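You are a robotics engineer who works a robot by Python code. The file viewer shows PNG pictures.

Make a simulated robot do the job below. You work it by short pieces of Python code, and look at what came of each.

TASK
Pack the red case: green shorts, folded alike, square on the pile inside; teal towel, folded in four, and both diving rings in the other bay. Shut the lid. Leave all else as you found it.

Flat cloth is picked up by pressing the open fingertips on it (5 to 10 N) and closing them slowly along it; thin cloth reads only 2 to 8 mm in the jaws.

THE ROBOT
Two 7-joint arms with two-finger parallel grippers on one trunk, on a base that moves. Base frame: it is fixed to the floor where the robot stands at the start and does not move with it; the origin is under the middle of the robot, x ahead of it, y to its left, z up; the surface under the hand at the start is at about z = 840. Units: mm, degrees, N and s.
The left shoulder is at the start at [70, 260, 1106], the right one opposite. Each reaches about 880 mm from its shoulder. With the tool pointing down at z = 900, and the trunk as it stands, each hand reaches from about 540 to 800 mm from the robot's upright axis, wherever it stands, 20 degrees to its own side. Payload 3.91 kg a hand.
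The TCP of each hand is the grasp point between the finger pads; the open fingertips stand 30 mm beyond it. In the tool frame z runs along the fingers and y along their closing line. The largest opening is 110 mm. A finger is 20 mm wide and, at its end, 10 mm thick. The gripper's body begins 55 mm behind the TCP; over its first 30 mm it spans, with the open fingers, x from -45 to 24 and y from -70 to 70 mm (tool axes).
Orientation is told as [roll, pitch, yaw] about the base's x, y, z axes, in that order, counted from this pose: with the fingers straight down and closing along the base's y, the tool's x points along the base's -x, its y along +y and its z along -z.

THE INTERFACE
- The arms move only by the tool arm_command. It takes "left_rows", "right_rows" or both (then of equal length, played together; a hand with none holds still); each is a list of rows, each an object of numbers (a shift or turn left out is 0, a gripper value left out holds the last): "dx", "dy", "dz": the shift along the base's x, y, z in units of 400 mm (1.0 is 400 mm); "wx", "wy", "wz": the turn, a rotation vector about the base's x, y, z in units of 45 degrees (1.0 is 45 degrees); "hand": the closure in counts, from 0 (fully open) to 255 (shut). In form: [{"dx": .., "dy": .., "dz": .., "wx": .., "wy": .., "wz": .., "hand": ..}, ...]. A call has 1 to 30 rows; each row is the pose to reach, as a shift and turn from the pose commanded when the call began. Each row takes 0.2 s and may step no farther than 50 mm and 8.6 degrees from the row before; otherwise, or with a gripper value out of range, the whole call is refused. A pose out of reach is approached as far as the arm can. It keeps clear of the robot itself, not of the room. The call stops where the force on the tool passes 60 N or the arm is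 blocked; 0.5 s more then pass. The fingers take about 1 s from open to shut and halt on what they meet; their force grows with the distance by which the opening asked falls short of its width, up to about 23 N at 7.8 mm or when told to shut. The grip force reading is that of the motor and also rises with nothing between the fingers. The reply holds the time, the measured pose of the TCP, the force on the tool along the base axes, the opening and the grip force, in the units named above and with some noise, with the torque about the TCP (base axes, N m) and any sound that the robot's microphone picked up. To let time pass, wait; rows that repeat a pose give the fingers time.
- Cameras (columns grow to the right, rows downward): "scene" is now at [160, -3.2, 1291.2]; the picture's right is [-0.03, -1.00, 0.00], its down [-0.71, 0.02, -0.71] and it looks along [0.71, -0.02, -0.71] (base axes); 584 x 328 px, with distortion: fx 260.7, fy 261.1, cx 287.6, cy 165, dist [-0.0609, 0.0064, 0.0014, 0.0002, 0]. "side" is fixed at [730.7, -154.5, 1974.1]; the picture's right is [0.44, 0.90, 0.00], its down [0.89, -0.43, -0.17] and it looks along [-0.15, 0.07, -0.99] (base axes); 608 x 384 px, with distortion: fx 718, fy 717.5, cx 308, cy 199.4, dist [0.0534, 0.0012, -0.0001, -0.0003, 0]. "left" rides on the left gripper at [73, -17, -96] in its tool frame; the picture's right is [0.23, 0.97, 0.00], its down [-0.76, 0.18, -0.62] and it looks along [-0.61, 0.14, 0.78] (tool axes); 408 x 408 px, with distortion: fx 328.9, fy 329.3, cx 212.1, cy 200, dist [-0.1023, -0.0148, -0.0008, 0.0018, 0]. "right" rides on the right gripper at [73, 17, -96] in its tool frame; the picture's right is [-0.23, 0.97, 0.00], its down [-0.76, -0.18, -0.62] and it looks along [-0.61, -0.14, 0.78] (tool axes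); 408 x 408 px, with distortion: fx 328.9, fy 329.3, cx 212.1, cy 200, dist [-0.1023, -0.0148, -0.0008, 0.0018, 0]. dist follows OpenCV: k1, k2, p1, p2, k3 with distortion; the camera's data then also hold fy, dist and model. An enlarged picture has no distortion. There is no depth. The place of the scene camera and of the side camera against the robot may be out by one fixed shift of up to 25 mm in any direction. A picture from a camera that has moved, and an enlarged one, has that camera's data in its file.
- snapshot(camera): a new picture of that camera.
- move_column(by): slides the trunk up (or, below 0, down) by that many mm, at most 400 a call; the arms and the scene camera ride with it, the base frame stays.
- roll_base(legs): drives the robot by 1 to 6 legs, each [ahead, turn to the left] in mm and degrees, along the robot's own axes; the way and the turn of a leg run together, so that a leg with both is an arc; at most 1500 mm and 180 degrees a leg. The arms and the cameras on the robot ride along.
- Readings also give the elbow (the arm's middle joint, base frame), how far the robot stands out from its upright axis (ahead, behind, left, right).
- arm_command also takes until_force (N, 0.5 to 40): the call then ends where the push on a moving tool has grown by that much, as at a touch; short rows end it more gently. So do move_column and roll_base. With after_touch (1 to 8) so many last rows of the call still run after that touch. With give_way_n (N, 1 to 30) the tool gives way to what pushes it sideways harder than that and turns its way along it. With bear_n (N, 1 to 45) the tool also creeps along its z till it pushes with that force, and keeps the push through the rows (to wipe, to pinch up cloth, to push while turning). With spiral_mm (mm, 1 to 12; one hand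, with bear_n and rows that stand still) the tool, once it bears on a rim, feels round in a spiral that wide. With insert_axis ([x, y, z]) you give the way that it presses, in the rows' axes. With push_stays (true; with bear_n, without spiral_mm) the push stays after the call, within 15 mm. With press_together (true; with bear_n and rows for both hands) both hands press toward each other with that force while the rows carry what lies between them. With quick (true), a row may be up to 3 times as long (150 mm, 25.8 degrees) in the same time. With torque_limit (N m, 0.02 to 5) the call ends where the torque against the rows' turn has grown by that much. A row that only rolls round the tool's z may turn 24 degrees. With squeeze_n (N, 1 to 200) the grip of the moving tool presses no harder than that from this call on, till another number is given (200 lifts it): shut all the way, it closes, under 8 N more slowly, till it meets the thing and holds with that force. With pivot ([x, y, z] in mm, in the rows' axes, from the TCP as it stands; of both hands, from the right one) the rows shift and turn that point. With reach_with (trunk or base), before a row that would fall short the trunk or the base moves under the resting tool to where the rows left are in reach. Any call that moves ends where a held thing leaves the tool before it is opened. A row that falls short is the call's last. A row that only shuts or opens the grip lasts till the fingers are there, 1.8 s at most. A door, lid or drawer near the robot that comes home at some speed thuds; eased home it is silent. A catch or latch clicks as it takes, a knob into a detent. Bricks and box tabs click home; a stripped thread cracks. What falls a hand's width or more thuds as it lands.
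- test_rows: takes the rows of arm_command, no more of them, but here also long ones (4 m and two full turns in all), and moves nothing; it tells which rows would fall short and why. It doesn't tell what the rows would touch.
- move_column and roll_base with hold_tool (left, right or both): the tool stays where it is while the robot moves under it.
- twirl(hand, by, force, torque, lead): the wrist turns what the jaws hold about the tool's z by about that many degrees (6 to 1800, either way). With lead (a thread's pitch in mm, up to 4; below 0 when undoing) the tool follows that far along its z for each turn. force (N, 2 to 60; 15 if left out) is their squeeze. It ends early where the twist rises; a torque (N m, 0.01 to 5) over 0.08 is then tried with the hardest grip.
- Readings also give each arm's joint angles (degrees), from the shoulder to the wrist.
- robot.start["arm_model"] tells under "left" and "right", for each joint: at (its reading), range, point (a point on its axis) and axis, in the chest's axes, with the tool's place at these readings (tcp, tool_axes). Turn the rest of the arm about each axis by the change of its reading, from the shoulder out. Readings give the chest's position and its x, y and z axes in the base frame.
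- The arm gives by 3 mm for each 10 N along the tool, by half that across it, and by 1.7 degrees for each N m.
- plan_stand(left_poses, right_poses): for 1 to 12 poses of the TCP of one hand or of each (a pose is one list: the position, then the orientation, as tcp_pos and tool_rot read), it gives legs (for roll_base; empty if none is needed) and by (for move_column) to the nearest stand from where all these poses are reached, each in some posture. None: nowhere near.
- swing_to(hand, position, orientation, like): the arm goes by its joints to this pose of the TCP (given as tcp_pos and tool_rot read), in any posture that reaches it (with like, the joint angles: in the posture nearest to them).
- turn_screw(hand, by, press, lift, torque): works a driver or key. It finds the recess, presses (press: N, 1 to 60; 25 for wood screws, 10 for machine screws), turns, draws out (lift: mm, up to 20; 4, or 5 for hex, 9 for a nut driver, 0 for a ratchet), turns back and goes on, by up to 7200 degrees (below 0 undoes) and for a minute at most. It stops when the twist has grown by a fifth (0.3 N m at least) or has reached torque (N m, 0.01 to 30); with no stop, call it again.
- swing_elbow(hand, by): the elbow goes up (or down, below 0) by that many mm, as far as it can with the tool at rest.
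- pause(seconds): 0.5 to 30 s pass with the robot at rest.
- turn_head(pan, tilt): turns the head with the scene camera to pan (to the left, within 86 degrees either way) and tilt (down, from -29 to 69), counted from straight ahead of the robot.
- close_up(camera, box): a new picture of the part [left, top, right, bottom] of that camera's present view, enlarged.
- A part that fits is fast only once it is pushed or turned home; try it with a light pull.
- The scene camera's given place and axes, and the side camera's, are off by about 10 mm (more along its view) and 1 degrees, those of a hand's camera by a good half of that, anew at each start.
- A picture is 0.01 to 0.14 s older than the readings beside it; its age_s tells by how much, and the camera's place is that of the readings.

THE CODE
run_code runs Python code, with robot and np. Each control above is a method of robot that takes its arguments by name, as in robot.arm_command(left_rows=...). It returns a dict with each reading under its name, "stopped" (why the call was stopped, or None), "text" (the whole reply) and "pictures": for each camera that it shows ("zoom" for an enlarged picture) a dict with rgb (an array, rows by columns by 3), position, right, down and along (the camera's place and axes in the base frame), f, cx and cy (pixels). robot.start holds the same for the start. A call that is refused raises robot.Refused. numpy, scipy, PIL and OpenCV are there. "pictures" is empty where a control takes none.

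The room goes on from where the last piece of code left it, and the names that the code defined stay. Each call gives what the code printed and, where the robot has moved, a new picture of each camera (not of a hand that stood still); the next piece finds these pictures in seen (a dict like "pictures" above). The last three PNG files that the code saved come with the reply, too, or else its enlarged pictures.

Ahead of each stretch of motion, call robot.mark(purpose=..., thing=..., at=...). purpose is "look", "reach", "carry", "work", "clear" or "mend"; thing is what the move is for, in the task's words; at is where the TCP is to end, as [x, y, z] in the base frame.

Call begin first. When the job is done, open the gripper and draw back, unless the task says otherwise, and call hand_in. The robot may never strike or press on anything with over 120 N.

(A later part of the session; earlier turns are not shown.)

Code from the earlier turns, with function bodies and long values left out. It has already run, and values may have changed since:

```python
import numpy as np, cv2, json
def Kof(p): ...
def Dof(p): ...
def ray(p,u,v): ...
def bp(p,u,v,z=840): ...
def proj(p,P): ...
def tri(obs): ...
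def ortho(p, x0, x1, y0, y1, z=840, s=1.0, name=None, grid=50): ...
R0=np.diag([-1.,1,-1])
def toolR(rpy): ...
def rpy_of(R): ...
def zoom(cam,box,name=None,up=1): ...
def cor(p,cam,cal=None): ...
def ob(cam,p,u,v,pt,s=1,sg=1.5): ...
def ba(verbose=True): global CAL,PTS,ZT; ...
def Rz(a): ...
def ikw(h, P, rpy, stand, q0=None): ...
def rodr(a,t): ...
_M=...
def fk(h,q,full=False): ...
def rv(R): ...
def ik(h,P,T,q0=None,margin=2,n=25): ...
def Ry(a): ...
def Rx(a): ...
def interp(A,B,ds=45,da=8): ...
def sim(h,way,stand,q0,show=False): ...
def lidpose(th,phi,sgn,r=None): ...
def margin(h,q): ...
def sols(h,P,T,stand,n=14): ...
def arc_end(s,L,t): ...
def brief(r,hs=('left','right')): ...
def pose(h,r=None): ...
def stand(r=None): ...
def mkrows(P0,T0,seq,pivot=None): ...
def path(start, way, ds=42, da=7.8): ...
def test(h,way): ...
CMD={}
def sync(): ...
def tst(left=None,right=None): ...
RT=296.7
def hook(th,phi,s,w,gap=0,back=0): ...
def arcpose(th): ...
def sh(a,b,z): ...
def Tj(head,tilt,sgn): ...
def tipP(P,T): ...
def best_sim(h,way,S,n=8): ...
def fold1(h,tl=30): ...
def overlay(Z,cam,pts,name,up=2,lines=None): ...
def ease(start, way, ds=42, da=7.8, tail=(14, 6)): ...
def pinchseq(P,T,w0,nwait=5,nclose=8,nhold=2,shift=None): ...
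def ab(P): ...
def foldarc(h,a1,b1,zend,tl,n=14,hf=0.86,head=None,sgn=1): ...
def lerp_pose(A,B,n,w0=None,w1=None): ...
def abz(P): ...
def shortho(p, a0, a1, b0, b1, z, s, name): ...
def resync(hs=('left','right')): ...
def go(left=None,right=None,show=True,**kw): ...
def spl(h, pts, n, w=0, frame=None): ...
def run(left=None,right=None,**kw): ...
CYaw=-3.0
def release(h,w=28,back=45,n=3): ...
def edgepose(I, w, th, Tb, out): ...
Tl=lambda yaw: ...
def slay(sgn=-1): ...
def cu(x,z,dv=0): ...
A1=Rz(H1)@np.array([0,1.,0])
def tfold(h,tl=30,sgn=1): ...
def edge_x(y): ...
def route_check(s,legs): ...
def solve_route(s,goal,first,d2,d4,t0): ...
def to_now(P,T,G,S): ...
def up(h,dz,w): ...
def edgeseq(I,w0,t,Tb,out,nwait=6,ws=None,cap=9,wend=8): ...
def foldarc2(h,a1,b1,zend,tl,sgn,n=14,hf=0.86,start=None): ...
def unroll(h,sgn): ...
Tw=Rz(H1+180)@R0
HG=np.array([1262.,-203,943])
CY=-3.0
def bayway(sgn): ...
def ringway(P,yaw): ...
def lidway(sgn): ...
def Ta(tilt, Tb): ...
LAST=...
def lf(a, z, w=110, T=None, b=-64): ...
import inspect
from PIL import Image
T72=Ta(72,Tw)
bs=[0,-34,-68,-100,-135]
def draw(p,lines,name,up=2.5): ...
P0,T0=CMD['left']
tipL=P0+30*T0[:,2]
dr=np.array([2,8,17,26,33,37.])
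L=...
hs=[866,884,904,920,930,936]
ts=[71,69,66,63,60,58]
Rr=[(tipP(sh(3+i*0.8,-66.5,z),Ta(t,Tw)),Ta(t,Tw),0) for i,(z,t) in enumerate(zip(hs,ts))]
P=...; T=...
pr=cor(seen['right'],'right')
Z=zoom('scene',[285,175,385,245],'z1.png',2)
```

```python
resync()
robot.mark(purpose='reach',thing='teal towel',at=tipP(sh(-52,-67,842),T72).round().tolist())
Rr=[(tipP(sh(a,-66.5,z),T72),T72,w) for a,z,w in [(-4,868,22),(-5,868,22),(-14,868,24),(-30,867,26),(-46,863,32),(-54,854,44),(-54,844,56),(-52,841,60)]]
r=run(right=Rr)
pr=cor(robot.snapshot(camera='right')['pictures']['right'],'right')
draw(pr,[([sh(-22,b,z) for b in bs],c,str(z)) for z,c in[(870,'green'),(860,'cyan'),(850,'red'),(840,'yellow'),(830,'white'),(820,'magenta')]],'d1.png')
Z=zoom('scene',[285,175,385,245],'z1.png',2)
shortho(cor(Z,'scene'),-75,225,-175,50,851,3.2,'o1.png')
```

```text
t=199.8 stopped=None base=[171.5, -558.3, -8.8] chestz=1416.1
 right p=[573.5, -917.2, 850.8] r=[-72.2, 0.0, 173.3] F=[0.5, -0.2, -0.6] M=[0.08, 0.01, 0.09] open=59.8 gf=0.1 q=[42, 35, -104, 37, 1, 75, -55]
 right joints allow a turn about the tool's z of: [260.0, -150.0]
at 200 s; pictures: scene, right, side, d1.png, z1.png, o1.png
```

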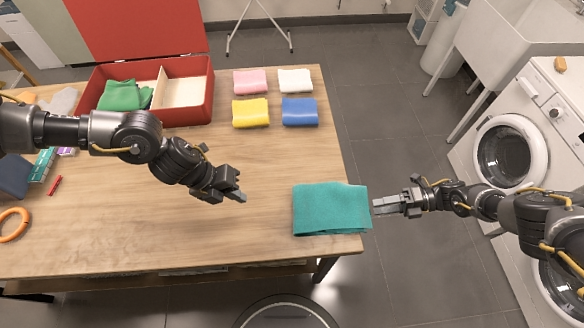

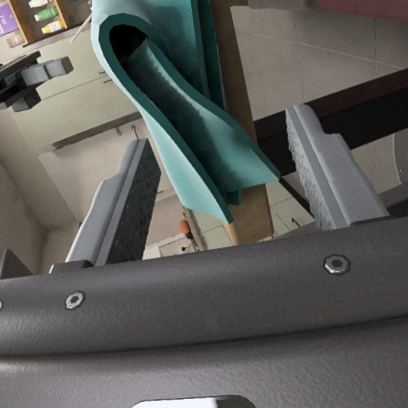

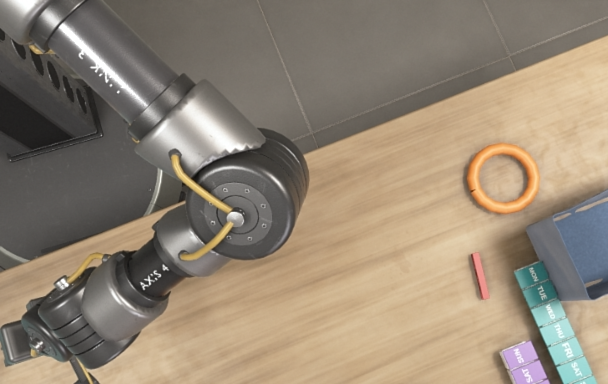

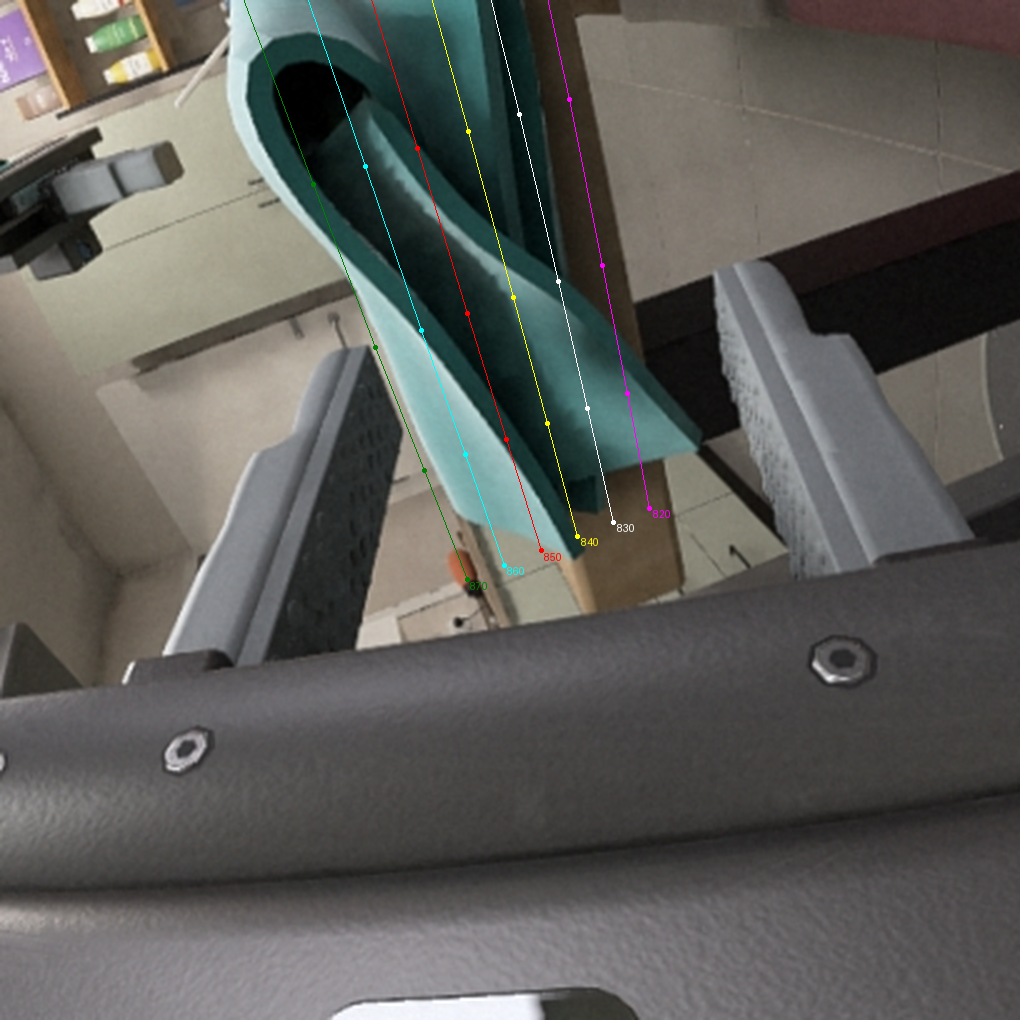

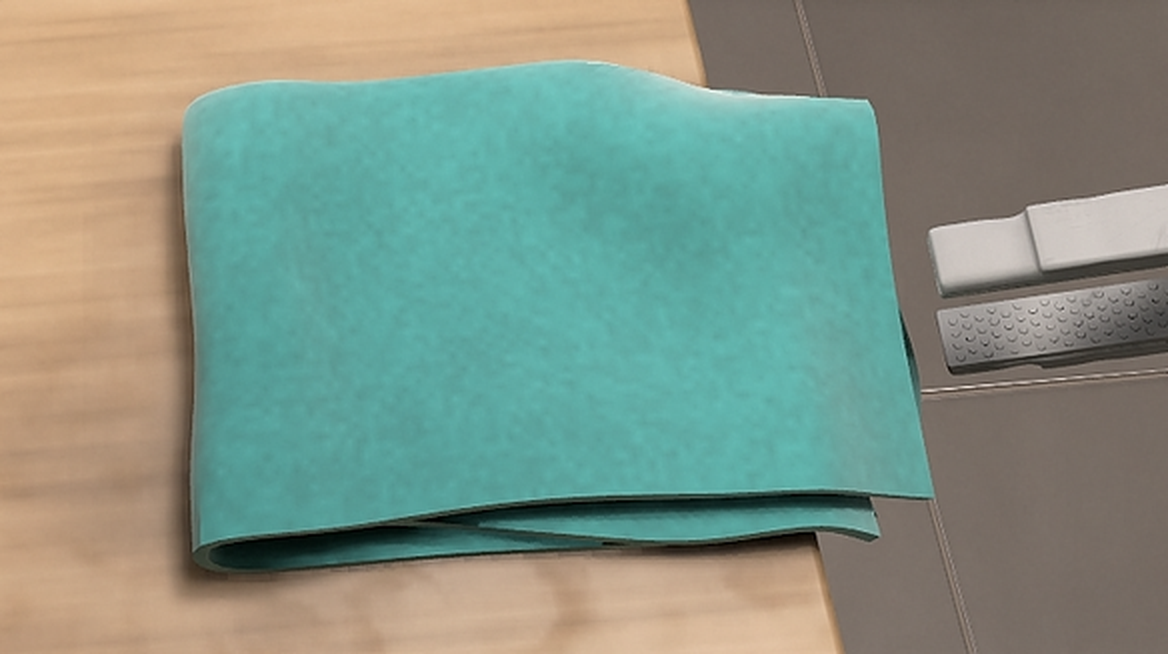

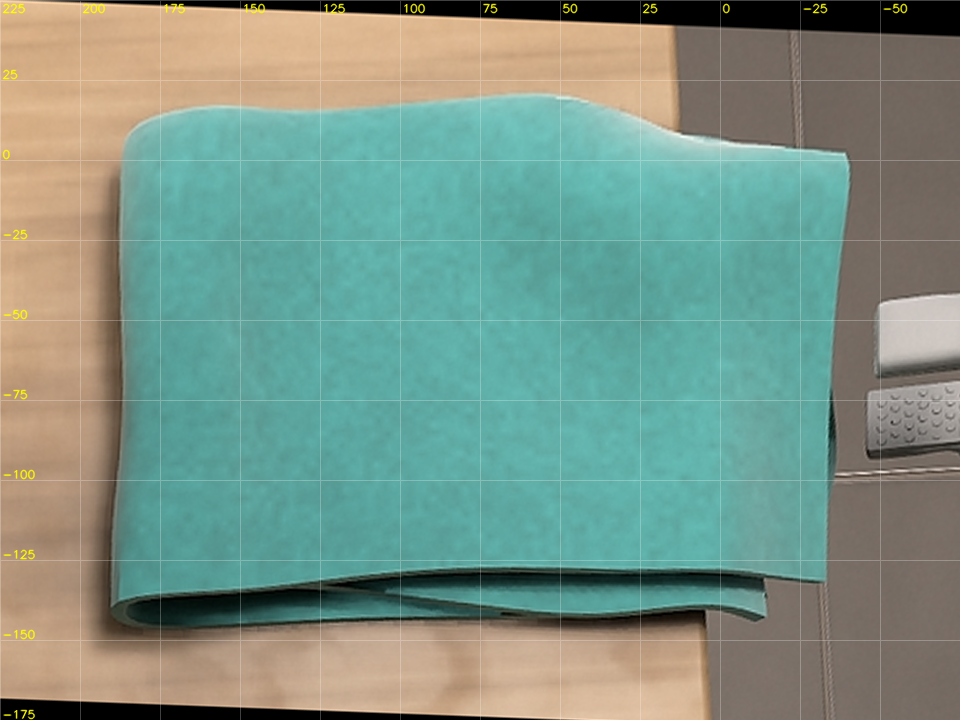

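```python
import time
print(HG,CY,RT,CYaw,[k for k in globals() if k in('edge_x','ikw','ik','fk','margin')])
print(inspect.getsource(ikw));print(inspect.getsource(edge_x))
print(_M['right']['rg'])
print({k:LAST[k] for k in LAST if k.startswith(('stands','trunk'))})
HG=np.array([1262.,-203,943])
qR=np.array(LAST['right_joint angles'])
def bay2():
    y=-315
    return [(tipP([x,y+(1110-x)*0.052,z],Tj(CYaw,t,1)),Tj(CYaw,t,1)) for x,z,t in [(1170,1150,5),(1215,1045,8),(1170,1010,12),(1110,950,15),(1060,888,15),(1040,990,10)]]
t0=time.time()
for S_ in [(430,0,45,1416),(430,0,35,1416),(440,-40,35,1416),(445,-40,45,1416),(440,-80,40,1380),(445,-20,40,1350),(460,20,35,1380)]:
    print(S_,'bay',best_sim('right',bay2(),S_,6),'lid',best_sim('right',lidway(1),S_,6),round(time.time()-t0,1))
```

```text
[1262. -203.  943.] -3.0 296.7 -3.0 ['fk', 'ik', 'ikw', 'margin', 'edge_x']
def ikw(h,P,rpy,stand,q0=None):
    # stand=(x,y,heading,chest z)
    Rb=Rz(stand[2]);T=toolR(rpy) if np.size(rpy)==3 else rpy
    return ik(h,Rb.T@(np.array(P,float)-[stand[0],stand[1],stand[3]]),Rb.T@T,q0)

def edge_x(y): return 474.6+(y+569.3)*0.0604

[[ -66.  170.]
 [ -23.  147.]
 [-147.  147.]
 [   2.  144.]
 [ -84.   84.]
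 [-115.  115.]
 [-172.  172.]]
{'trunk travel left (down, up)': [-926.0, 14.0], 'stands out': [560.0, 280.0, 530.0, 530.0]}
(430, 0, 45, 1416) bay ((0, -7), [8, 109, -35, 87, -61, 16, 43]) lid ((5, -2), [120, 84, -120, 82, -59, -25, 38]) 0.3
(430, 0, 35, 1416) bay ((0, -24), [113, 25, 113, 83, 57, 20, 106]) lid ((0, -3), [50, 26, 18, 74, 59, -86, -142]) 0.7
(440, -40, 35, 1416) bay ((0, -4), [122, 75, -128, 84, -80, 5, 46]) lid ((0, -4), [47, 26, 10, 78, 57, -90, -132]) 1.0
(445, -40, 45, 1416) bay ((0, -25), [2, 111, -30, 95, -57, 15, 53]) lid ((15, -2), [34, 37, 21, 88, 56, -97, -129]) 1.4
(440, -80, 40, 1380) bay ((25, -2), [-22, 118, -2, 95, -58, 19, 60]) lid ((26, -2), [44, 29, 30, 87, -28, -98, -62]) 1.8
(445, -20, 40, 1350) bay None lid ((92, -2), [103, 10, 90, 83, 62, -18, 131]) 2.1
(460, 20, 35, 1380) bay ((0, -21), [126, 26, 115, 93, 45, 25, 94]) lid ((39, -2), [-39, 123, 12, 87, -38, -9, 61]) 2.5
at 200 s; pictures: none, as the robot has not moved
```

```python
seed=np.array([85,40,-120,90,-50,-15,20.])
def fam(way,S_,q0=seed):
    q=np.array(q0,float)
    for _ in range(3): q,e,a=ikw('right',way[0][0],way[0][1],S_,q)
    o,q2=sim('right',way,S_,q)
    return (sum(e for e,_ in o)+round(e),min(m for _,m in o))
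def colclear(S_):
    R=Rz(S_[2])[:2,:2];return round(min(edge_x((np.array(S_[:2])+R@np.array(c))[1])-(np.array(S_[:2])+R@np.array(c))[0] for c in [(-55,112),(-55,-112),(-230,112),(-230,-112)]))
res=[];t0=time.time()
for x in (430,460):
  for y in (-160,-80,0,80):
    for hd in (10,20,30,40,50):
        S_=(x,y,hd,1416)
        b=fam(bay2(),S_);l=fam(lidway(1),S_)
        ro=max((fam(ringway((675-0,205-0),yaw),S_)[::-1]+(yaw,) for yaw in (150,210)),key=lambda t:(-t[1],t[0]))
        rp=max((fam(ringway((985,280),yaw),S_)[::-1]+(yaw,) for yaw in (150,210)),key=lambda t:(-t[1],t[0]))
        res.append((S_,b,l,ro,rp));print(S_,colclear(S_),'bay',b,'lid',l,'or',ro,'pu',rp)
print(time.time()-t0)
```

```text
(430, -160, 10, 1416) 97 bay (2, 2) lid (683, 2) or (2, 409, 210) pu (2, 710, 210)
(430, -160, 20, 1416) 75 bay (0, 17) lid (14, 2) or (2, 276, 150) pu (2, 635, 150)
(430, -160, 30, 1416) 53 bay (0, 14) lid (59, 2) or (2, 122, 150) pu (2, 282, 150)
(430, -160, 40, 1416) 32 bay (0, 6) lid (104, 2) or (2, 0, 150) pu (2, 218, 150)
(430, -160, 50, 1416) 12 bay (65, 2) lid (171, 2) or (11, 0, 150) pu (2, 69, 210)
(430, -80, 10, 1416) 102 bay (0, 8) lid (0, 2) or (2, 212, 150) pu (2, 498, 150)
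(430, -80, 20, 1416) 80 bay (0, 16) lid (27, 2) or (2, 99, 150) pu (2, 282, 150)
(430, -80, 30, 1416) 58 bay (0, 11) lid (71, 2) or (2, 0, 150) pu (2, 119, 150)
(430, -80, 40, 1416) 37 bay (0, 2) lid (101, 2) or (8, 0, 150) pu (2, 48, 150)
(430, -80, 50, 1416) 17 bay (0, 25) lid (201, 2) or (17, 0, 150) pu (8, 0, 150)
(430, 0, 10, 1416) 106 bay (0, 4) lid (0, 7) or (2, 84, 150) pu (2, 380, 150)
(430, 0, 20, 1416) 85 bay (0, 14) lid (11, 2) or (2, 0, 150) pu (2, 116, 150)
(430, 0, 30, 1416) 63 bay (0, 8) lid (18, 2) or (6, 0, 150) pu (2, 26, 150)
(430, 0, 40, 1416) 42 bay (0, 12) lid (12, 2) or (13, 0, 150) pu (21, 0, 150)
(430, 0, 50, 1416) 22 bay (0, 27) lid (97, 2) or (18, 0, 150) pu (24, 0, 150)
(430, 80, 10, 1416) 111 bay (268, 2) lid (0, 20) or (2, 0, 150) pu (2, 123, 150)
(430, 80, 20, 1416) 90 bay (0, 12) lid (0, 13) or (5, 0, 150) pu (2, 12, 150)
(430, 80, 30, 1416) 68 bay (0, 5) lid (0, 9) or (10, 0, 150) pu (21, 0, 150)
(430, 80, 40, 1416) 47 bay (0, 16) lid (78, 2) or (11, 0, 150) pu (25, 0, 150)
(430, 80, 50, 1416) 26 bay (0, 27) lid (79, 2) or (3, 0, 150) pu (24, 0, 150)
(460, -160, 10, 1416) 67 bay (0, 19) lid (7, 2) or (2, 417, 210) pu (2, 633, 150)
(460, -160, 20, 1416) 45 bay (0, 18) lid (41, 2) or (2, 303, 150) pu (2, 664, 210)
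(460, -160, 30, 1416) 23 bay (0, 13) lid (90, 2) or (2, 157, 150) pu (2, 266, 150)
(460, -160, 40, 1416) 2 bay (0, 4) lid (148, 2) or (2, 13, 150) pu (2, 153, 210)
(460, -160, 50, 1416) -18 bay (0, 17) lid (223, 2) or (8, 0, 150) pu (2, 54, 150)
(460, -80, 10, 1416) 72 bay (0, 18) lid (14, 2) or (2, 231, 150) pu (2, 501, 150)
(460, -80, 20, 1416) 50 bay (0, 16) lid (63, 2) or (2, 126, 150) pu (2, 342, 210)
(460, -80, 30, 1416) 28 bay (0, 10) lid (106, 2) or (2, 25, 150) pu (2, 101, 150)
(460, -80, 40, 1416) 7 bay (4, 2) lid (87, 2) or (5, 0, 150) pu (2, 32, 150)
(460, -80, 50, 1416) -13 bay (0, 20) lid (310, 2) or (13, 0, 150) pu (23, 0, 150)
(460, 0, 10, 1416) 76 bay (0, 17) lid (8, 2) or (2, 111, 150) pu (2, 322, 150)
(460, 0, 20, 1416) 55 bay (0, 13) lid (47, 2) or (2, 30, 150) pu (2, 133, 150)
(460, 0, 30, 1416) 33 bay (0, 6) lid (20, 2) or (2, 0, 150) pu (2, 37, 150)
(460, 0, 40, 1416) 12 bay (0, 24) lid (23, 2) or (9, 0, 150) pu (23, 0, 150)
(460, 0, 50, 1416) -8 bay (0, 26) lid (146, 2) or (15, 0, 150) pu (24, 0, 150)
(460, 80, 10, 1416) 81 bay (0, 15) lid (0, 15) or (2, 24, 150) pu (2, 76, 150)
(460, 80, 20, 1416) 60 bay (0, 11) lid (1, 9) or (2, 0, 150) pu (2, 1, 150)
(460, 80, 30, 1416) 38 bay (0, 2) lid (0, 2) or (5, 0, 150) pu (22, 0, 150)
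(460, 80, 40, 1416) 17 bay (0, 16) lid (88, 2) or (9, 0, 150) pu (25, 0, 150)
(460, 80, 50, 1416) -4 bay (0, 25) lid (101, 2) or (4, 0, 150) pu (24, 0, 150)
7.071826696395874
at 200 s; pictures: none, as the robot has not moved
```

```python
res=[];t0=time.time()
def ringbest(c,S_,yaws=(120,150,180,210)):
    out=[]
    for yaw in yaws:
        y=(Rz(yaw)@R0)[:,1][:2];y=y*np.sign(y@(np.array(S_[:2])+[100,-200]-c))
        e,m=fam(ringway(np.array(c)+47*y,yaw),S_);out.append((m-e,yaw))
    return max(out)
for x in (410,440):
  for y in (60,100,140):
    for hd in (18,24,30):
      for z in (1380,1420):
        S_=(x,y,hd,z)
        b=fam(bay2(),S_);l=fam(lidway(1),S_)
        ro=ringbest((675,205),S_);rp=ringbest((992,324),S_)
        res.append((min(b[1]-b[0],l[1]-l[0],ro[0],rp[0]),S_,b,l,ro,rp))
for r_ in sorted(res,key=lambda t:-t[0])[:16]: print(r_)
print(time.time()-t0)
```

```text
(10, (410, 100, 24, 1420), (0, 10), (0, 16), (15, 210), (10, 150))
(10, (440, 140, 18, 1420), (0, 11), (0, 16), (10, 210), (13, 150))
(9, (440, 100, 24, 1420), (0, 9), (0, 11), (12, 210), (15, 150))
(8, (410, 60, 30, 1420), (0, 8), (0, 12), (17, 210), (12, 150))
(7, (410, 100, 30, 1420), (0, 7), (0, 13), (10, 210), (24, 150))
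(7, (440, 100, 18, 1380), (0, 9), (0, 9), (9, 210), (7, 150))
(6, (410, 100, 24, 1380), (0, 6), (0, 11), (10, 210), (16, 150))
(6, (440, 140, 24, 1420), (0, 9), (0, 13), (6, 210), (23, 180))
(5, (440, 100, 24, 1380), (0, 5), (0, 6), (8, 210), (18, 180))
(5, (440, 140, 18, 1380), (0, 7), (0, 11), (5, 210), (16, 180))
(4, (410, 60, 24, 1380), (0, 7), (0, 10), (15, 210), (4, 150))
(4, (440, 100, 30, 1420), (0, 4), (0, 8), (8, 210), (25, 180))
(3, (410, 60, 30, 1380), (0, 3), (0, 7), (13, 210), (18, 150))
(3, (410, 140, 30, 1420), (0, 6), (0, 16), (3, 210), (25, 180))
(2, (410, 100, 30, 1380), (0, 2), (0, 9), (5, 210), (24, 180))
(2, (440, 100, 30, 1380), (0, 2), (0, 4), (4, 210), (25, 150))
6.462019920349121
at 200 s; pictures: none, as the robot has not moved
```

```python
G=(420,100,24,1416)
S=stand();qR=np.array(LAST['right_joint angles'])
# carrying pose, as it will lie at the goal stand
Tc=Tj(CYaw,0,1)
for tipG in [(1000,-250,1200),(950,-200,1200),(900,-200,1210)]:
    Pn,Tn=to_now(tipP(tipG,Tc),Tc,G,S);print(tipG,'now',abz(Pn),Pn.round(),np.round(rpy_of(Tn)))
Pn,Tn=to_now(tipP((950,-220,1200),Tc),Tc,G,S)
way=[(tipP(sh(4,-67,850),T72),T72),(tipP(sh(20,-67,920),Ta(50,Tw)),Ta(50,Tw)),(tipP(sh(60,-67,1030),Ta(15,Tw)),Ta(15,Tw)),(Pn,Tn)]
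o,q=sim('right',way,S,qR,True)
print('at goal')
w2=bay2()+ringway((675-30,205-35),210)+[(tipP([1130,-315,z],Rz(150)@R0),Rz(150)@R0) for z in(1000,875)]
o,q=sim('right',w2,G,q,True)
for first,d2,d4 in [([],0,0),([[0,60]],100,100),([[0,40]],200,150),([[-50,30]],150,150)]:
    lg=solve_route(S,G,first,d2,d4,40);print(lg,route_check(S,lg))
```

```text
(1000, -250, 1200) now [-339.6, -139.0, 1230.0] [  472. -1167.  1230.] [ 0.  0. 54.]
(950, -200, 1200) now [-272.7, -161.8, 1230.0] [  457. -1098.  1230.] [ 0.  0. 54.]
(900, -200, 1210) now [-250.6, -206.7, 1240.0] [  415. -1071.  1240.] [ 0.  0. 54.]
[ 579. -862.  859.] 0 42 [  44.   36. -105.   51.    0.   63.  -54.] elbow [  387. -1056.  1177.]
[ 582. -840.  939.] 0 31 [  66.   47. -116.   90.  -15.   24.  -50.] elbow [  407. -1121.  1289.]
[ 588. -786. 1059.] 0 29 [  92.   32. -117.  115.  -51.   -6.  -13.] elbow [  507. -1054.  1414.]
[  446. -1114.  1230.] 21 2 [ 146.   72. -145.  122.  -82.   13.   70.] elbow [  242. -1192.  1512.]
at goal
[1167. -318. 1180.] 0 2 [ 110.   60. -129.   53.  -74.   19.   21.] elbow [ 906. -312. 1471.]
[1211. -320. 1075.] 0 17 [  87.   49. -124.   28.  -60.   29.   16.] elbow [ 942. -247. 1384.]
[1164. -318. 1039.] 0 28 [  83.   66. -108.   59.  -56.    5.   25.] elbow [ 890. -340. 1384.]
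[1102. -315.  979.] 0 34 [  73.   73. -108.   77.  -43.   -6.   32.] elbow [ 851. -380. 1367.]
[1052. -312.  917.] 0 36 [  64.   73. -111.   81.  -31.  -10.   35.] elbow [ 841. -384. 1345.]
[1035. -311. 1020.] 0 29 [  78.   82. -106.   93.  -55.   -9.   37.] elbow [ 812. -416. 1391.]
[ 645.  170. 1040.] 11 2 [  91.  -17. -121.  132.  -65.  -20.   49.] elbow [ 858.  159. 1405.]
[645. 170. 875.] 0 9 [  61.   -6. -125.  106.  -67.  -36.   18.] elbow [ 853.   80. 1219.]
[1130. -315. 1030.] 0 19 [  88.   60. -122.   54.  -61.   18.  -37.] elbow [ 909. -313. 1392.]
[1130. -315.  905.] 0 26 [  65.   47. -121.   29.  -46.   30.  -37.] elbow [ 919. -246. 1285.]
[[0.0, 78.1], [703.9, 0.0], [0.0, -45.4]] (array([419.9, 100. ,  24. ]), 4, 96)
[[0.0, 60.0], [100.0, 23.1], [516.3, 0.0], [100.0, -50.4]] (array([419.6, 100.1,  24. ]), 56, 95)
[[0.0, 40.0], [200.0, 50.6], [386.5, 0.0], [150.0, -57.9]] (array([419.8, 100.1,  24. ]), 67, 82)
[[-50.0, 30.0], [150.0, 54.9], [457.8, 0.0], [150.0, -52.3]] (array([420.5,  99.9,  23.9]), 80, 98)
at 200 s; pictures: none, as the robot has not moved
```

```python
def Th(head,t): return Tj(head,t,1)
print(np.round(Th(83.5,72)-T72,3).max())
res=[]
for a in (40,-60,-160):
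  for b in (-67,0,60):
    for hd in (50,25,0):
      for t in (20,35):
        tip=sh(a,b,1205);T=Th(hd,t)
        way=[(tipP(sh(4,-67,850),T72),T72),(tipP(sh(20,-67,920),Ta(55,Tw)),Ta(55,Tw)),(tipP(sh(50,-67,1040),Th(78,35)),Th(78,35)),(tipP(tip,T),T)]
        o,q=sim('right',way,S,qR)
        o2,q2=sim('right',bay2(),G,q)
        res.append((min(m-e for e,m in o+o2),a,b,hd,t,o[-1],o2[0],q.round().tolist(),to_now(tip,T,S,G)[0].round().tolist()))
for r_ in sorted(res,key=lambda t:-t[0])[:14]: print(r_)
```

```text
0.0
(10, 40, -67, 50, 20, (0, 11), (0, 10), [116.0, 41.0, -111.0, 133.0, -58.0, 1.0, 34.0], [897.0, 122.0, 1205.0])
(10, 40, 0, 50, 20, (0, 23), (0, 10), [113.0, 38.0, -110.0, 118.0, -58.0, 6.0, 23.0], [957.0, 152.0, 1205.0])
(10, 40, 0, 50, 35, (0, 20), (0, 10), [105.0, 50.0, -104.0, 124.0, -48.0, -3.0, 16.0], [957.0, 152.0, 1205.0])
(10, 40, 0, 25, 20, (0, 19), (0, 10), [117.0, 33.0, -115.0, 123.0, -58.0, -3.0, 55.0], [957.0, 152.0, 1205.0])
(10, 40, 0, 25, 35, (0, 11), (0, 10), [109.0, 43.0, -107.0, 133.0, -57.0, -21.0, 52.0], [957.0, 152.0, 1205.0])
(10, 40, 0, 0, 20, (0, 16), (0, 10), [122.0, 24.0, -121.0, 124.0, -59.0, -5.0, 87.0], [957.0, 152.0, 1205.0])
(10, 40, 60, 50, 20, (0, 27), (0, 10), [111.0, 34.0, -110.0, 104.0, -57.0, 10.0, 14.0], [1011.0, 178.0, 1205.0])
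(10, 40, 60, 50, 35, (0, 27), (0, 10), [103.0, 45.0, -104.0, 111.0, -48.0, 2.0, 9.0], [1011.0, 178.0, 1205.0])
(10, 40, 60, 25, 20, (0, 26), (0, 10), [114.0, 31.0, -114.0, 109.0, -58.0, 2.0, 45.0], [1011.0, 178.0, 1205.0])
(10, 40, 60, 25, 35, (0, 23), (0, 10), [105.0, 41.0, -105.0, 119.0, -55.0, -17.0, 42.0], [1011.0, 178.0, 1205.0])
(10, 40, 60, 0, 20, (0, 23), (0, 10), [119.0, 23.0, -121.0, 111.0, -58.0, -1.0, 77.0], [1011.0, 178.0, 1205.0])
(10, 40, 60, 0, 35, (0, 18), (0, 10), [117.0, 26.0, -121.0, 122.0, -58.0, -24.0, 84.0], [1011.0, 178.0, 1205.0])
(10, -60, -67, 50, 20, (0, 13), (0, 10), [120.0, 57.0, -117.0, 131.0, -59.0, 7.0, 16.0], [941.0, 33.0, 1205.0])
(10, -60, -67, 50, 35, (0, 11), (0, 10), [109.0, 70.0, -106.0, 133.0, -52.0, 3.0, 6.0], [941.0, 33.0, 1205.0])
at 200 s; pictures: none, as the robot has not moved
```

```python
resync()
robot.mark(purpose='reach',thing='teal towel',at=tipP(sh(4,-66,850),T72).round().tolist())
Rr=[(tipP(sh(a,-66,z),T72),T72,w) for a,z,w in [(-40,842,62),(-22,843,62),(-6,844,62),(2,845,62),(3,846,48),(3.5,848,32),(4,850,16),(4,851,0),(4,851,0)]]
r=run(right=Rr)
P,T=pose('right');print('tip',abz(P+30*T[:,2]))
Z=zoom('scene',[285,175,385,245],'z1.png',2)
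Z=zoom('right',[110,0,330,260],'z2.png',2)
```

```text
t=202.4 stopped=None base=[171.5, -558.3, -8.8] chestz=1416.1
 right p=[579.8, -862.3, 860.7] r=[-71.7, 0.0, 173.9] F=[0.5, 0.1, 0.0] M=[0.09, -0.02, 0.09] open=18.2 gf=19.5 q=[44, 36, -106, 51, 0, 63, -54]
 right joints allow a turn about the tool's z of: [280.0, -170.0]
tip [3.5, -66.5, 851.3]
at 202 s; pictures: scene, right, side, z1.png, z2.png
```

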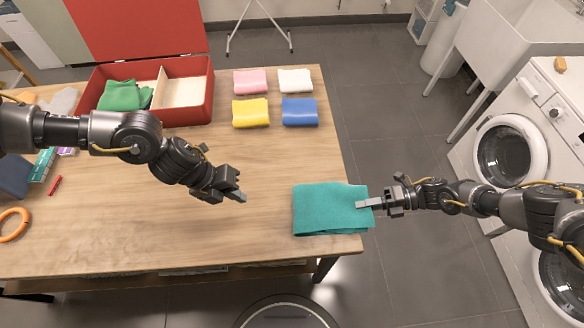

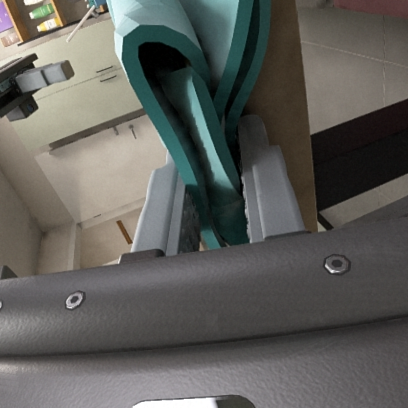

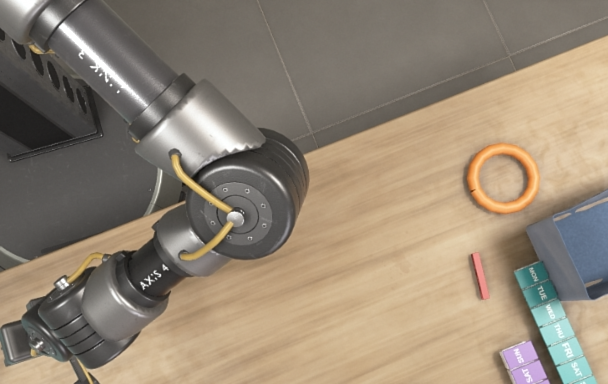

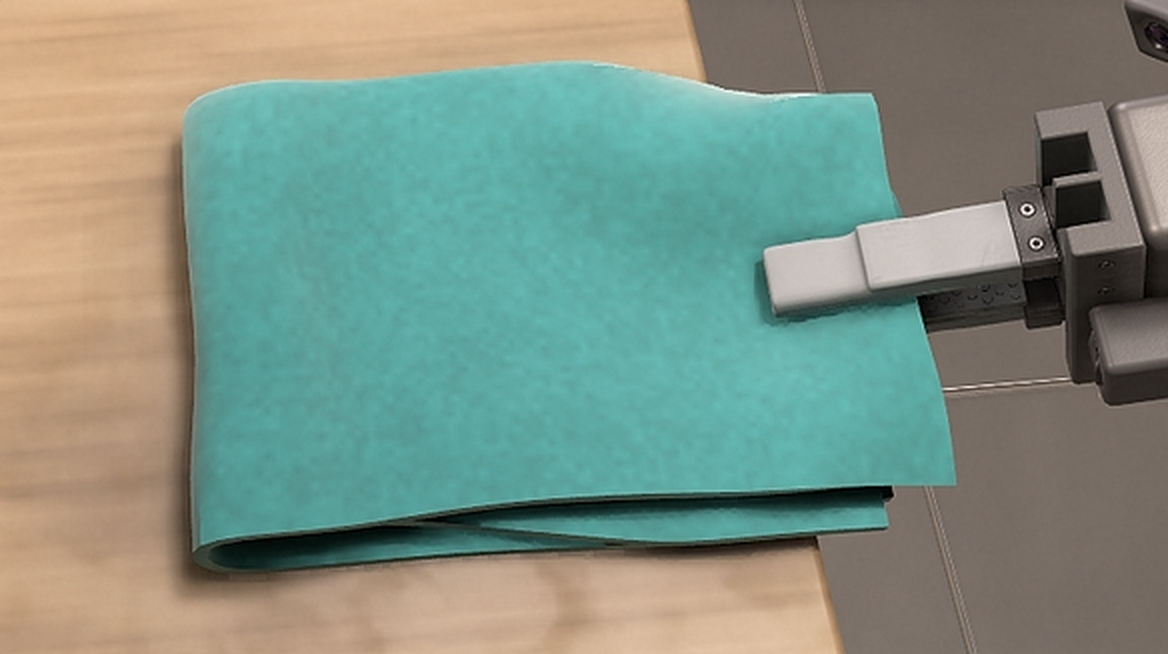

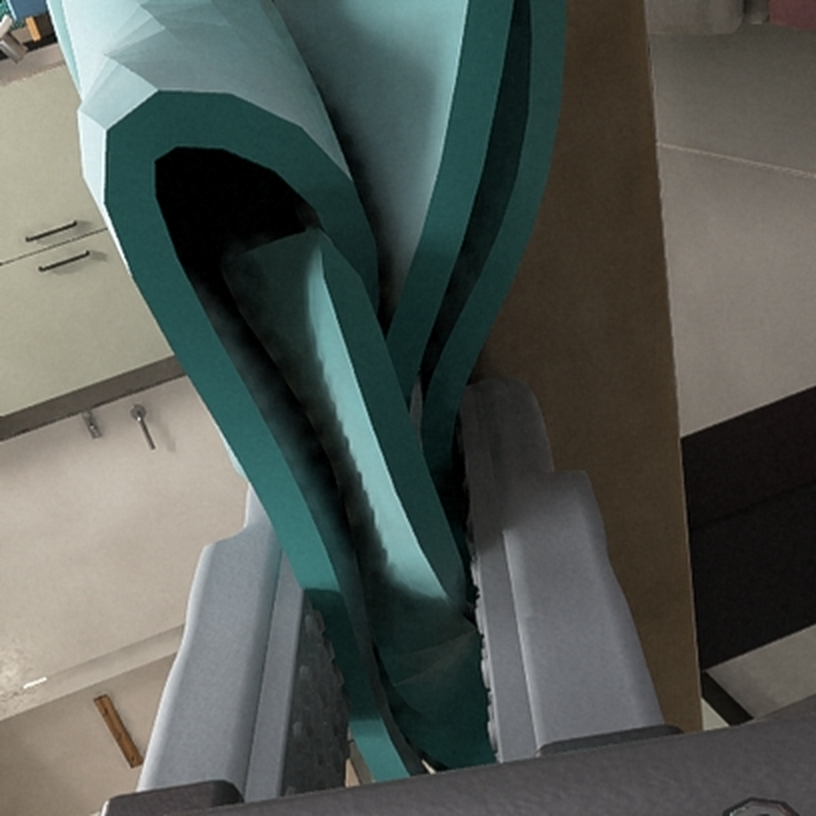

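```python
def bright(Z,name,g=0.55,up=1):
    im=Image.fromarray((255*(Z['rgb']/255.)**g).astype(np.uint8))
    im.resize((int(im.width*up),int(im.height*up)),Image.LANCZOS).save(name)
Z=zoom('right',[160,95,300,255]);bright(Z,'z2.png',0.5,2.2)
Z=zoom('scene',[345,195,395,235]);bright(Z,'z1.png',0.6,2)
Z=zoom('left',[290,0,408,170]);bright(Z,'z3.png',0.7,2)
```

```text
at 202 s; pictures: z2.png, z1.png, z3.png
```

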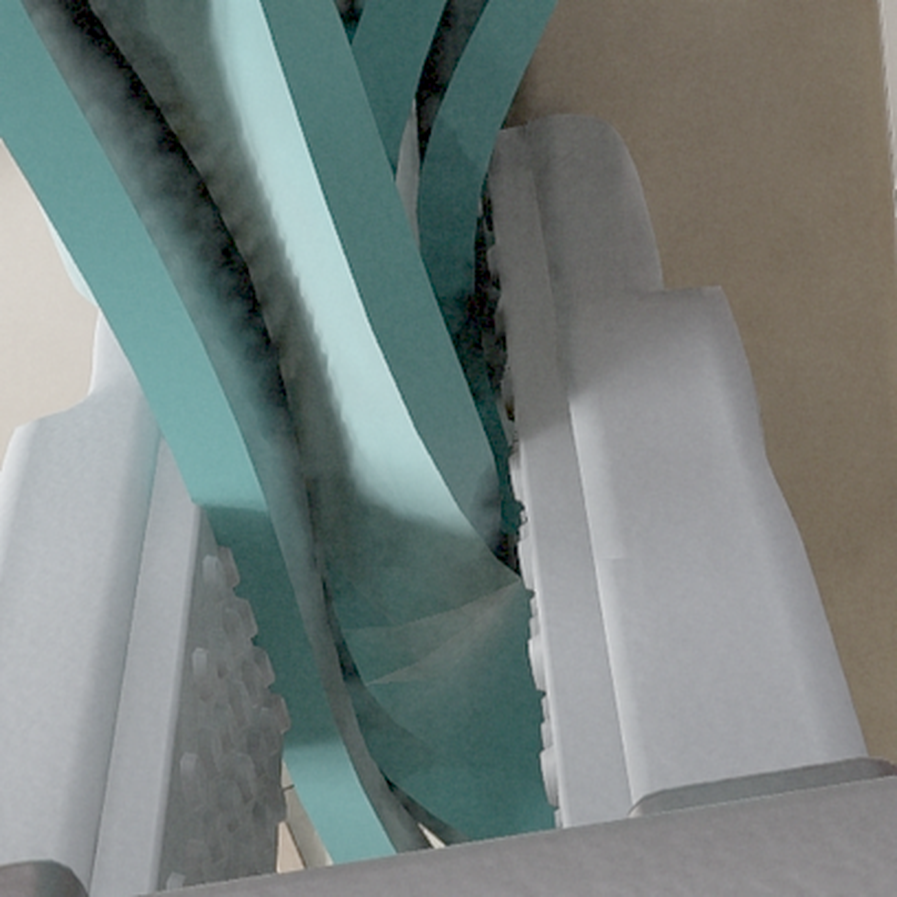

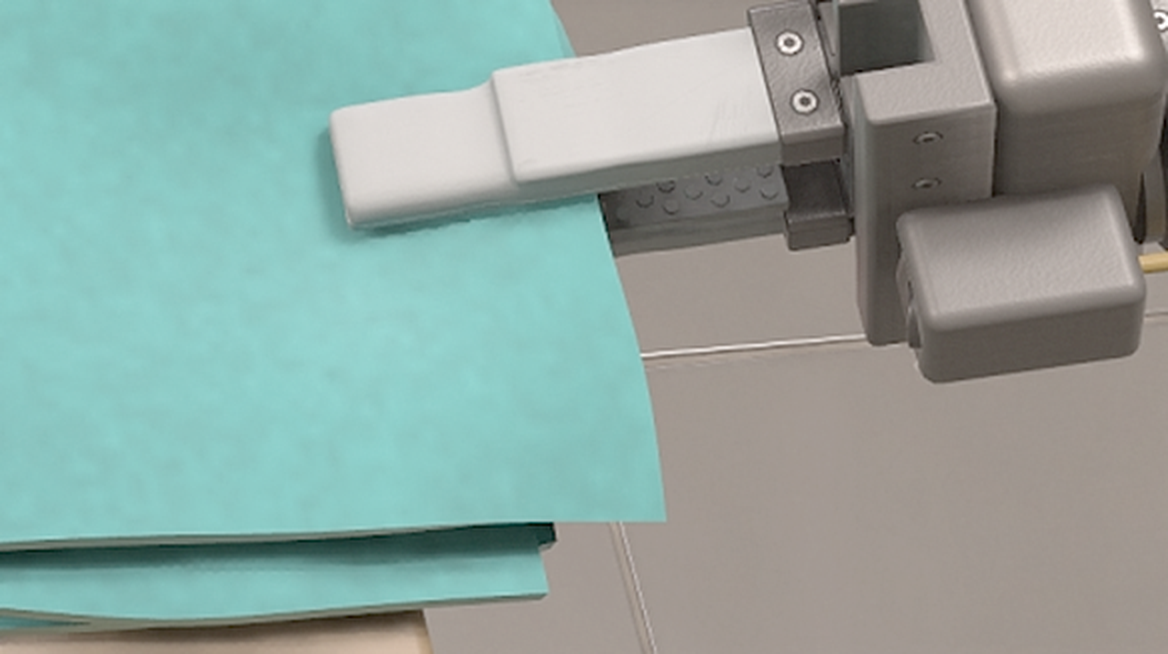

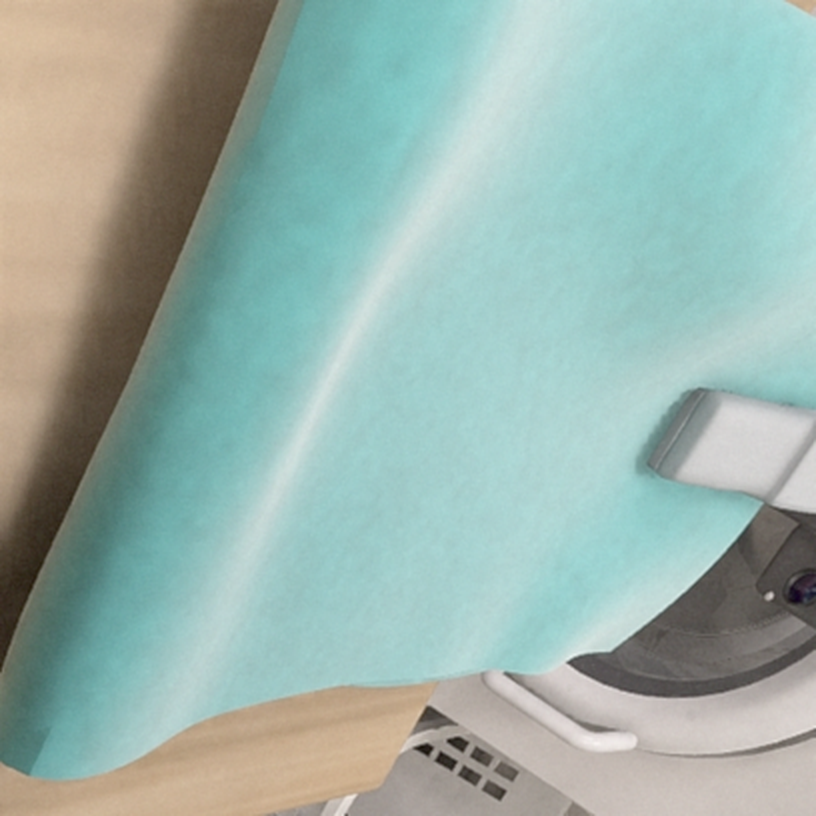

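```python
resync()
robot.mark(purpose='mend',thing='teal towel',at=tipP(sh(5,-45,851),T72).round().tolist())
Rr=[(tipP(sh(a,b,z),T72),T72,w) for a,b,z,w in [(4,-66,850,46),(4,-64,849,46),(4,-54,849,46),(4.5,-46,849,46),(5,-45,850,32),(5,-45,851,16),(5,-45,851,0),(5,-45,851,0)]]
r=run(right=Rr)
P,T=pose('right');print('tip',abz(P+30*T[:,2]))
Z=zoom('scene',[285,175,385,245],'z1.png',2)
Z=zoom('right',[110,0,330,260]);bright(Z,'z2.png',0.6,2)
```

```text
t=205.1 stopped=None base=[171.5, -558.3, -8.8] chestz=1416.1
 right p=[600.8, -863.1, 860.7] r=[-72.4, 0.2, 173.3] F=[0.4, 0.6, 1.8] M=[0.05, -0.04, 0.08] open=12.2 gf=22.3 q=[44, 33, -104, 44, 0, 67, -53]
 right joints allow a turn about the tool's z of: [270.0, -160.0]
tip [5.2, -45.2, 851.6]
at 205 s; pictures: scene, right, side, z1.png, z2.png
```

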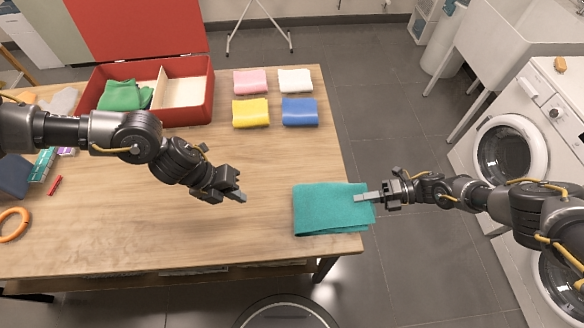

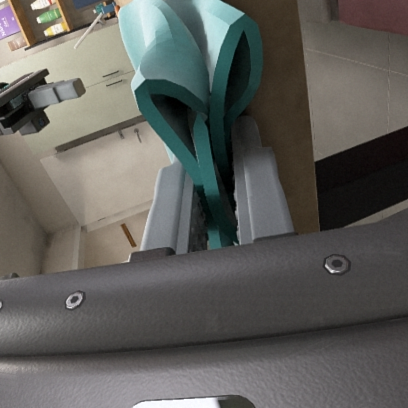

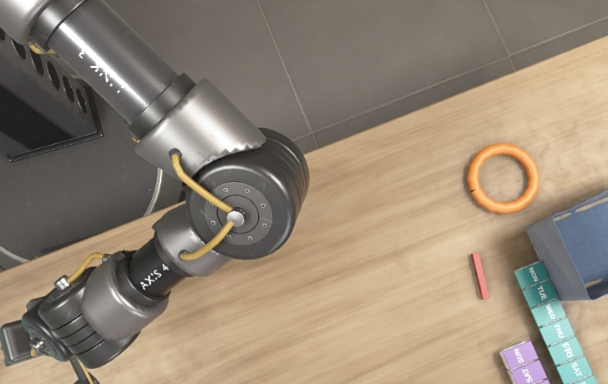

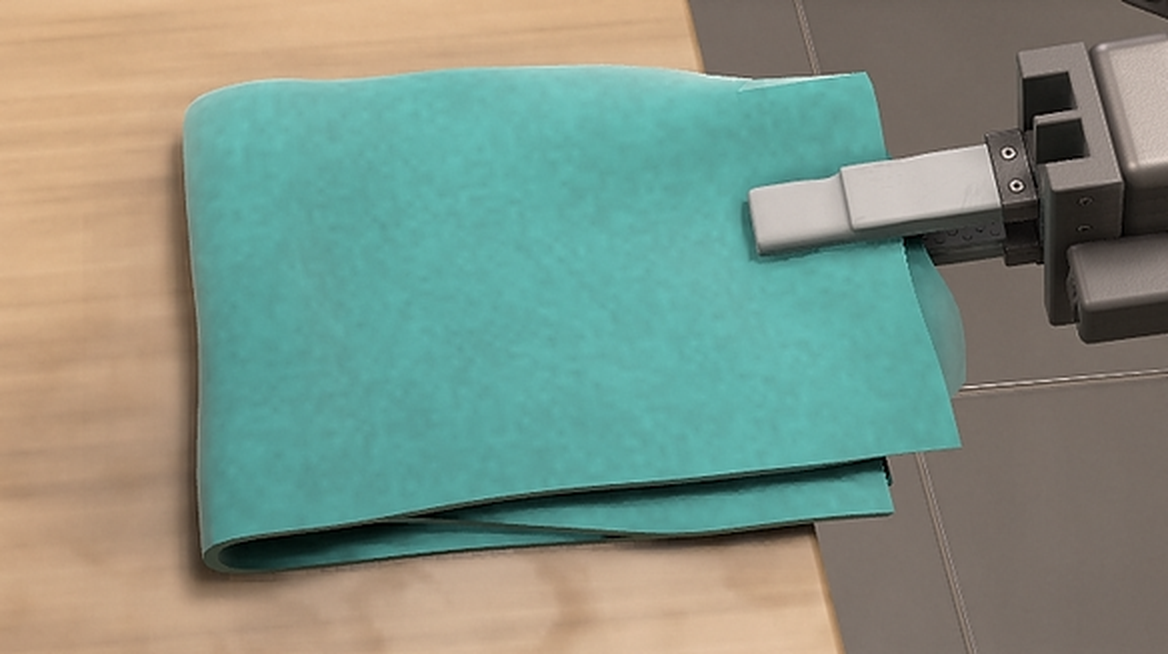

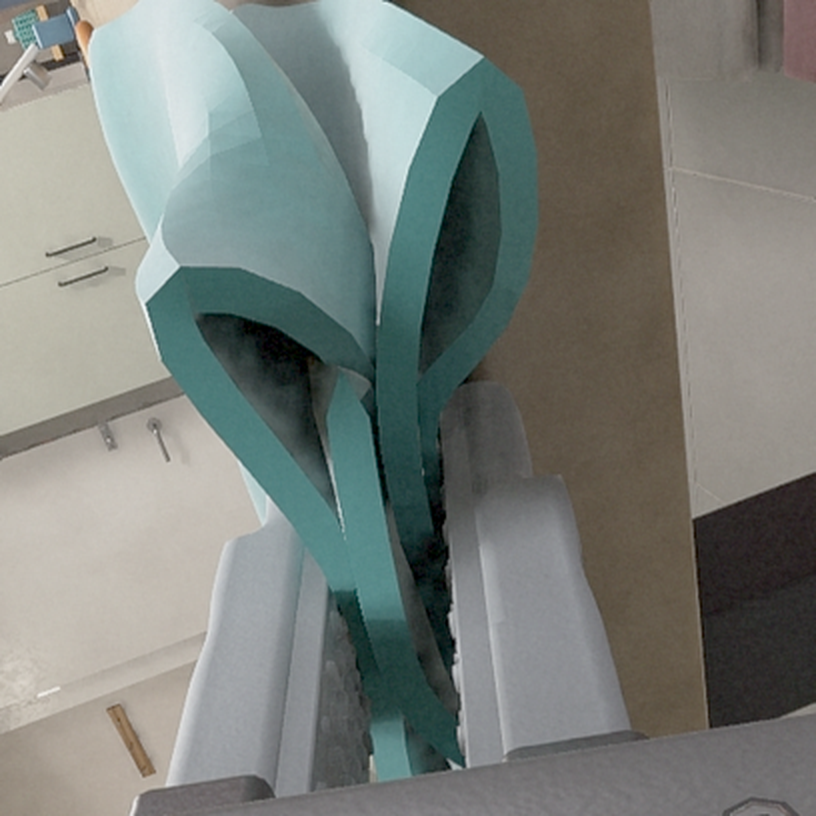

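```python
resync()
Tcar=Th(40,20);tipC=sh(-20,15,1205)
Rr=spl('right',[(sh(8,-45,880),Th(83.5,64)),(sh(28,-43,960),Th(83,44)),(sh(38,-35,1050),Th(78,27)),(sh(15,-12,1145),Th(58,20)),(sh(-15,12,1198),Th(43,20)),(tipC,Tcar)],24,w=0)
print([round(np.linalg.norm(a[0]-b[0])) for a,b in zip(Rr[1:],Rr[:-1])])
PL=np.array([615,-280,1140.]);TLp=Ta(-12,Tw)
Ls=lerp_pose(CMD['left'],(PL,TLp),40)
u=(1-np.cos(np.linspace(0,np.pi,15)[1:]))/2
L=[(Ls[max(0,int(round(k*40))-1)][0],Ls[max(0,int(round(k*40))-1)][1],0) for k in u]
robot.mark(purpose='carry',thing='teal towel',at=Rr[-1][0].round().tolist())
r=run(left=L,right=Rr)
```

```text
[8, 10, 11, 17, 24, 26, 25, 24, 24, 25, 25, 25, 27, 26, 22, 20, 20, 16, 9, 4, 3, 2, 1]
t=210.2 stopped=None base=[171.5, -558.3, -8.8] chestz=1416.4
 left p=[614.6, -279.9, 1139.9] r=[11.8, 0.0, 173.5] F=[-0.1, -0.2, -0.1] M=[0.0, -0.04, -0.03] open=0.0 gf=17.0 q=[104, 63, -113, 128, -67, 3, -24]
 right p=[653.3, -872.9, 1232.8] r=[-19.9, -0.1, 129.9] F=[0.6, 0.5, -1.1] M=[-0.09, 0.03, 0.14] open=11.5 gf=20.8 q=[112, 45, -108, 116, -62, 5, 24]
 left joints allow a turn about the tool's z of: [140.0, -190.0] | right joints allow a turn about the tool's z of: [150.0, -200.0]
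at 210 s; pictures: scene, right, left, side
```

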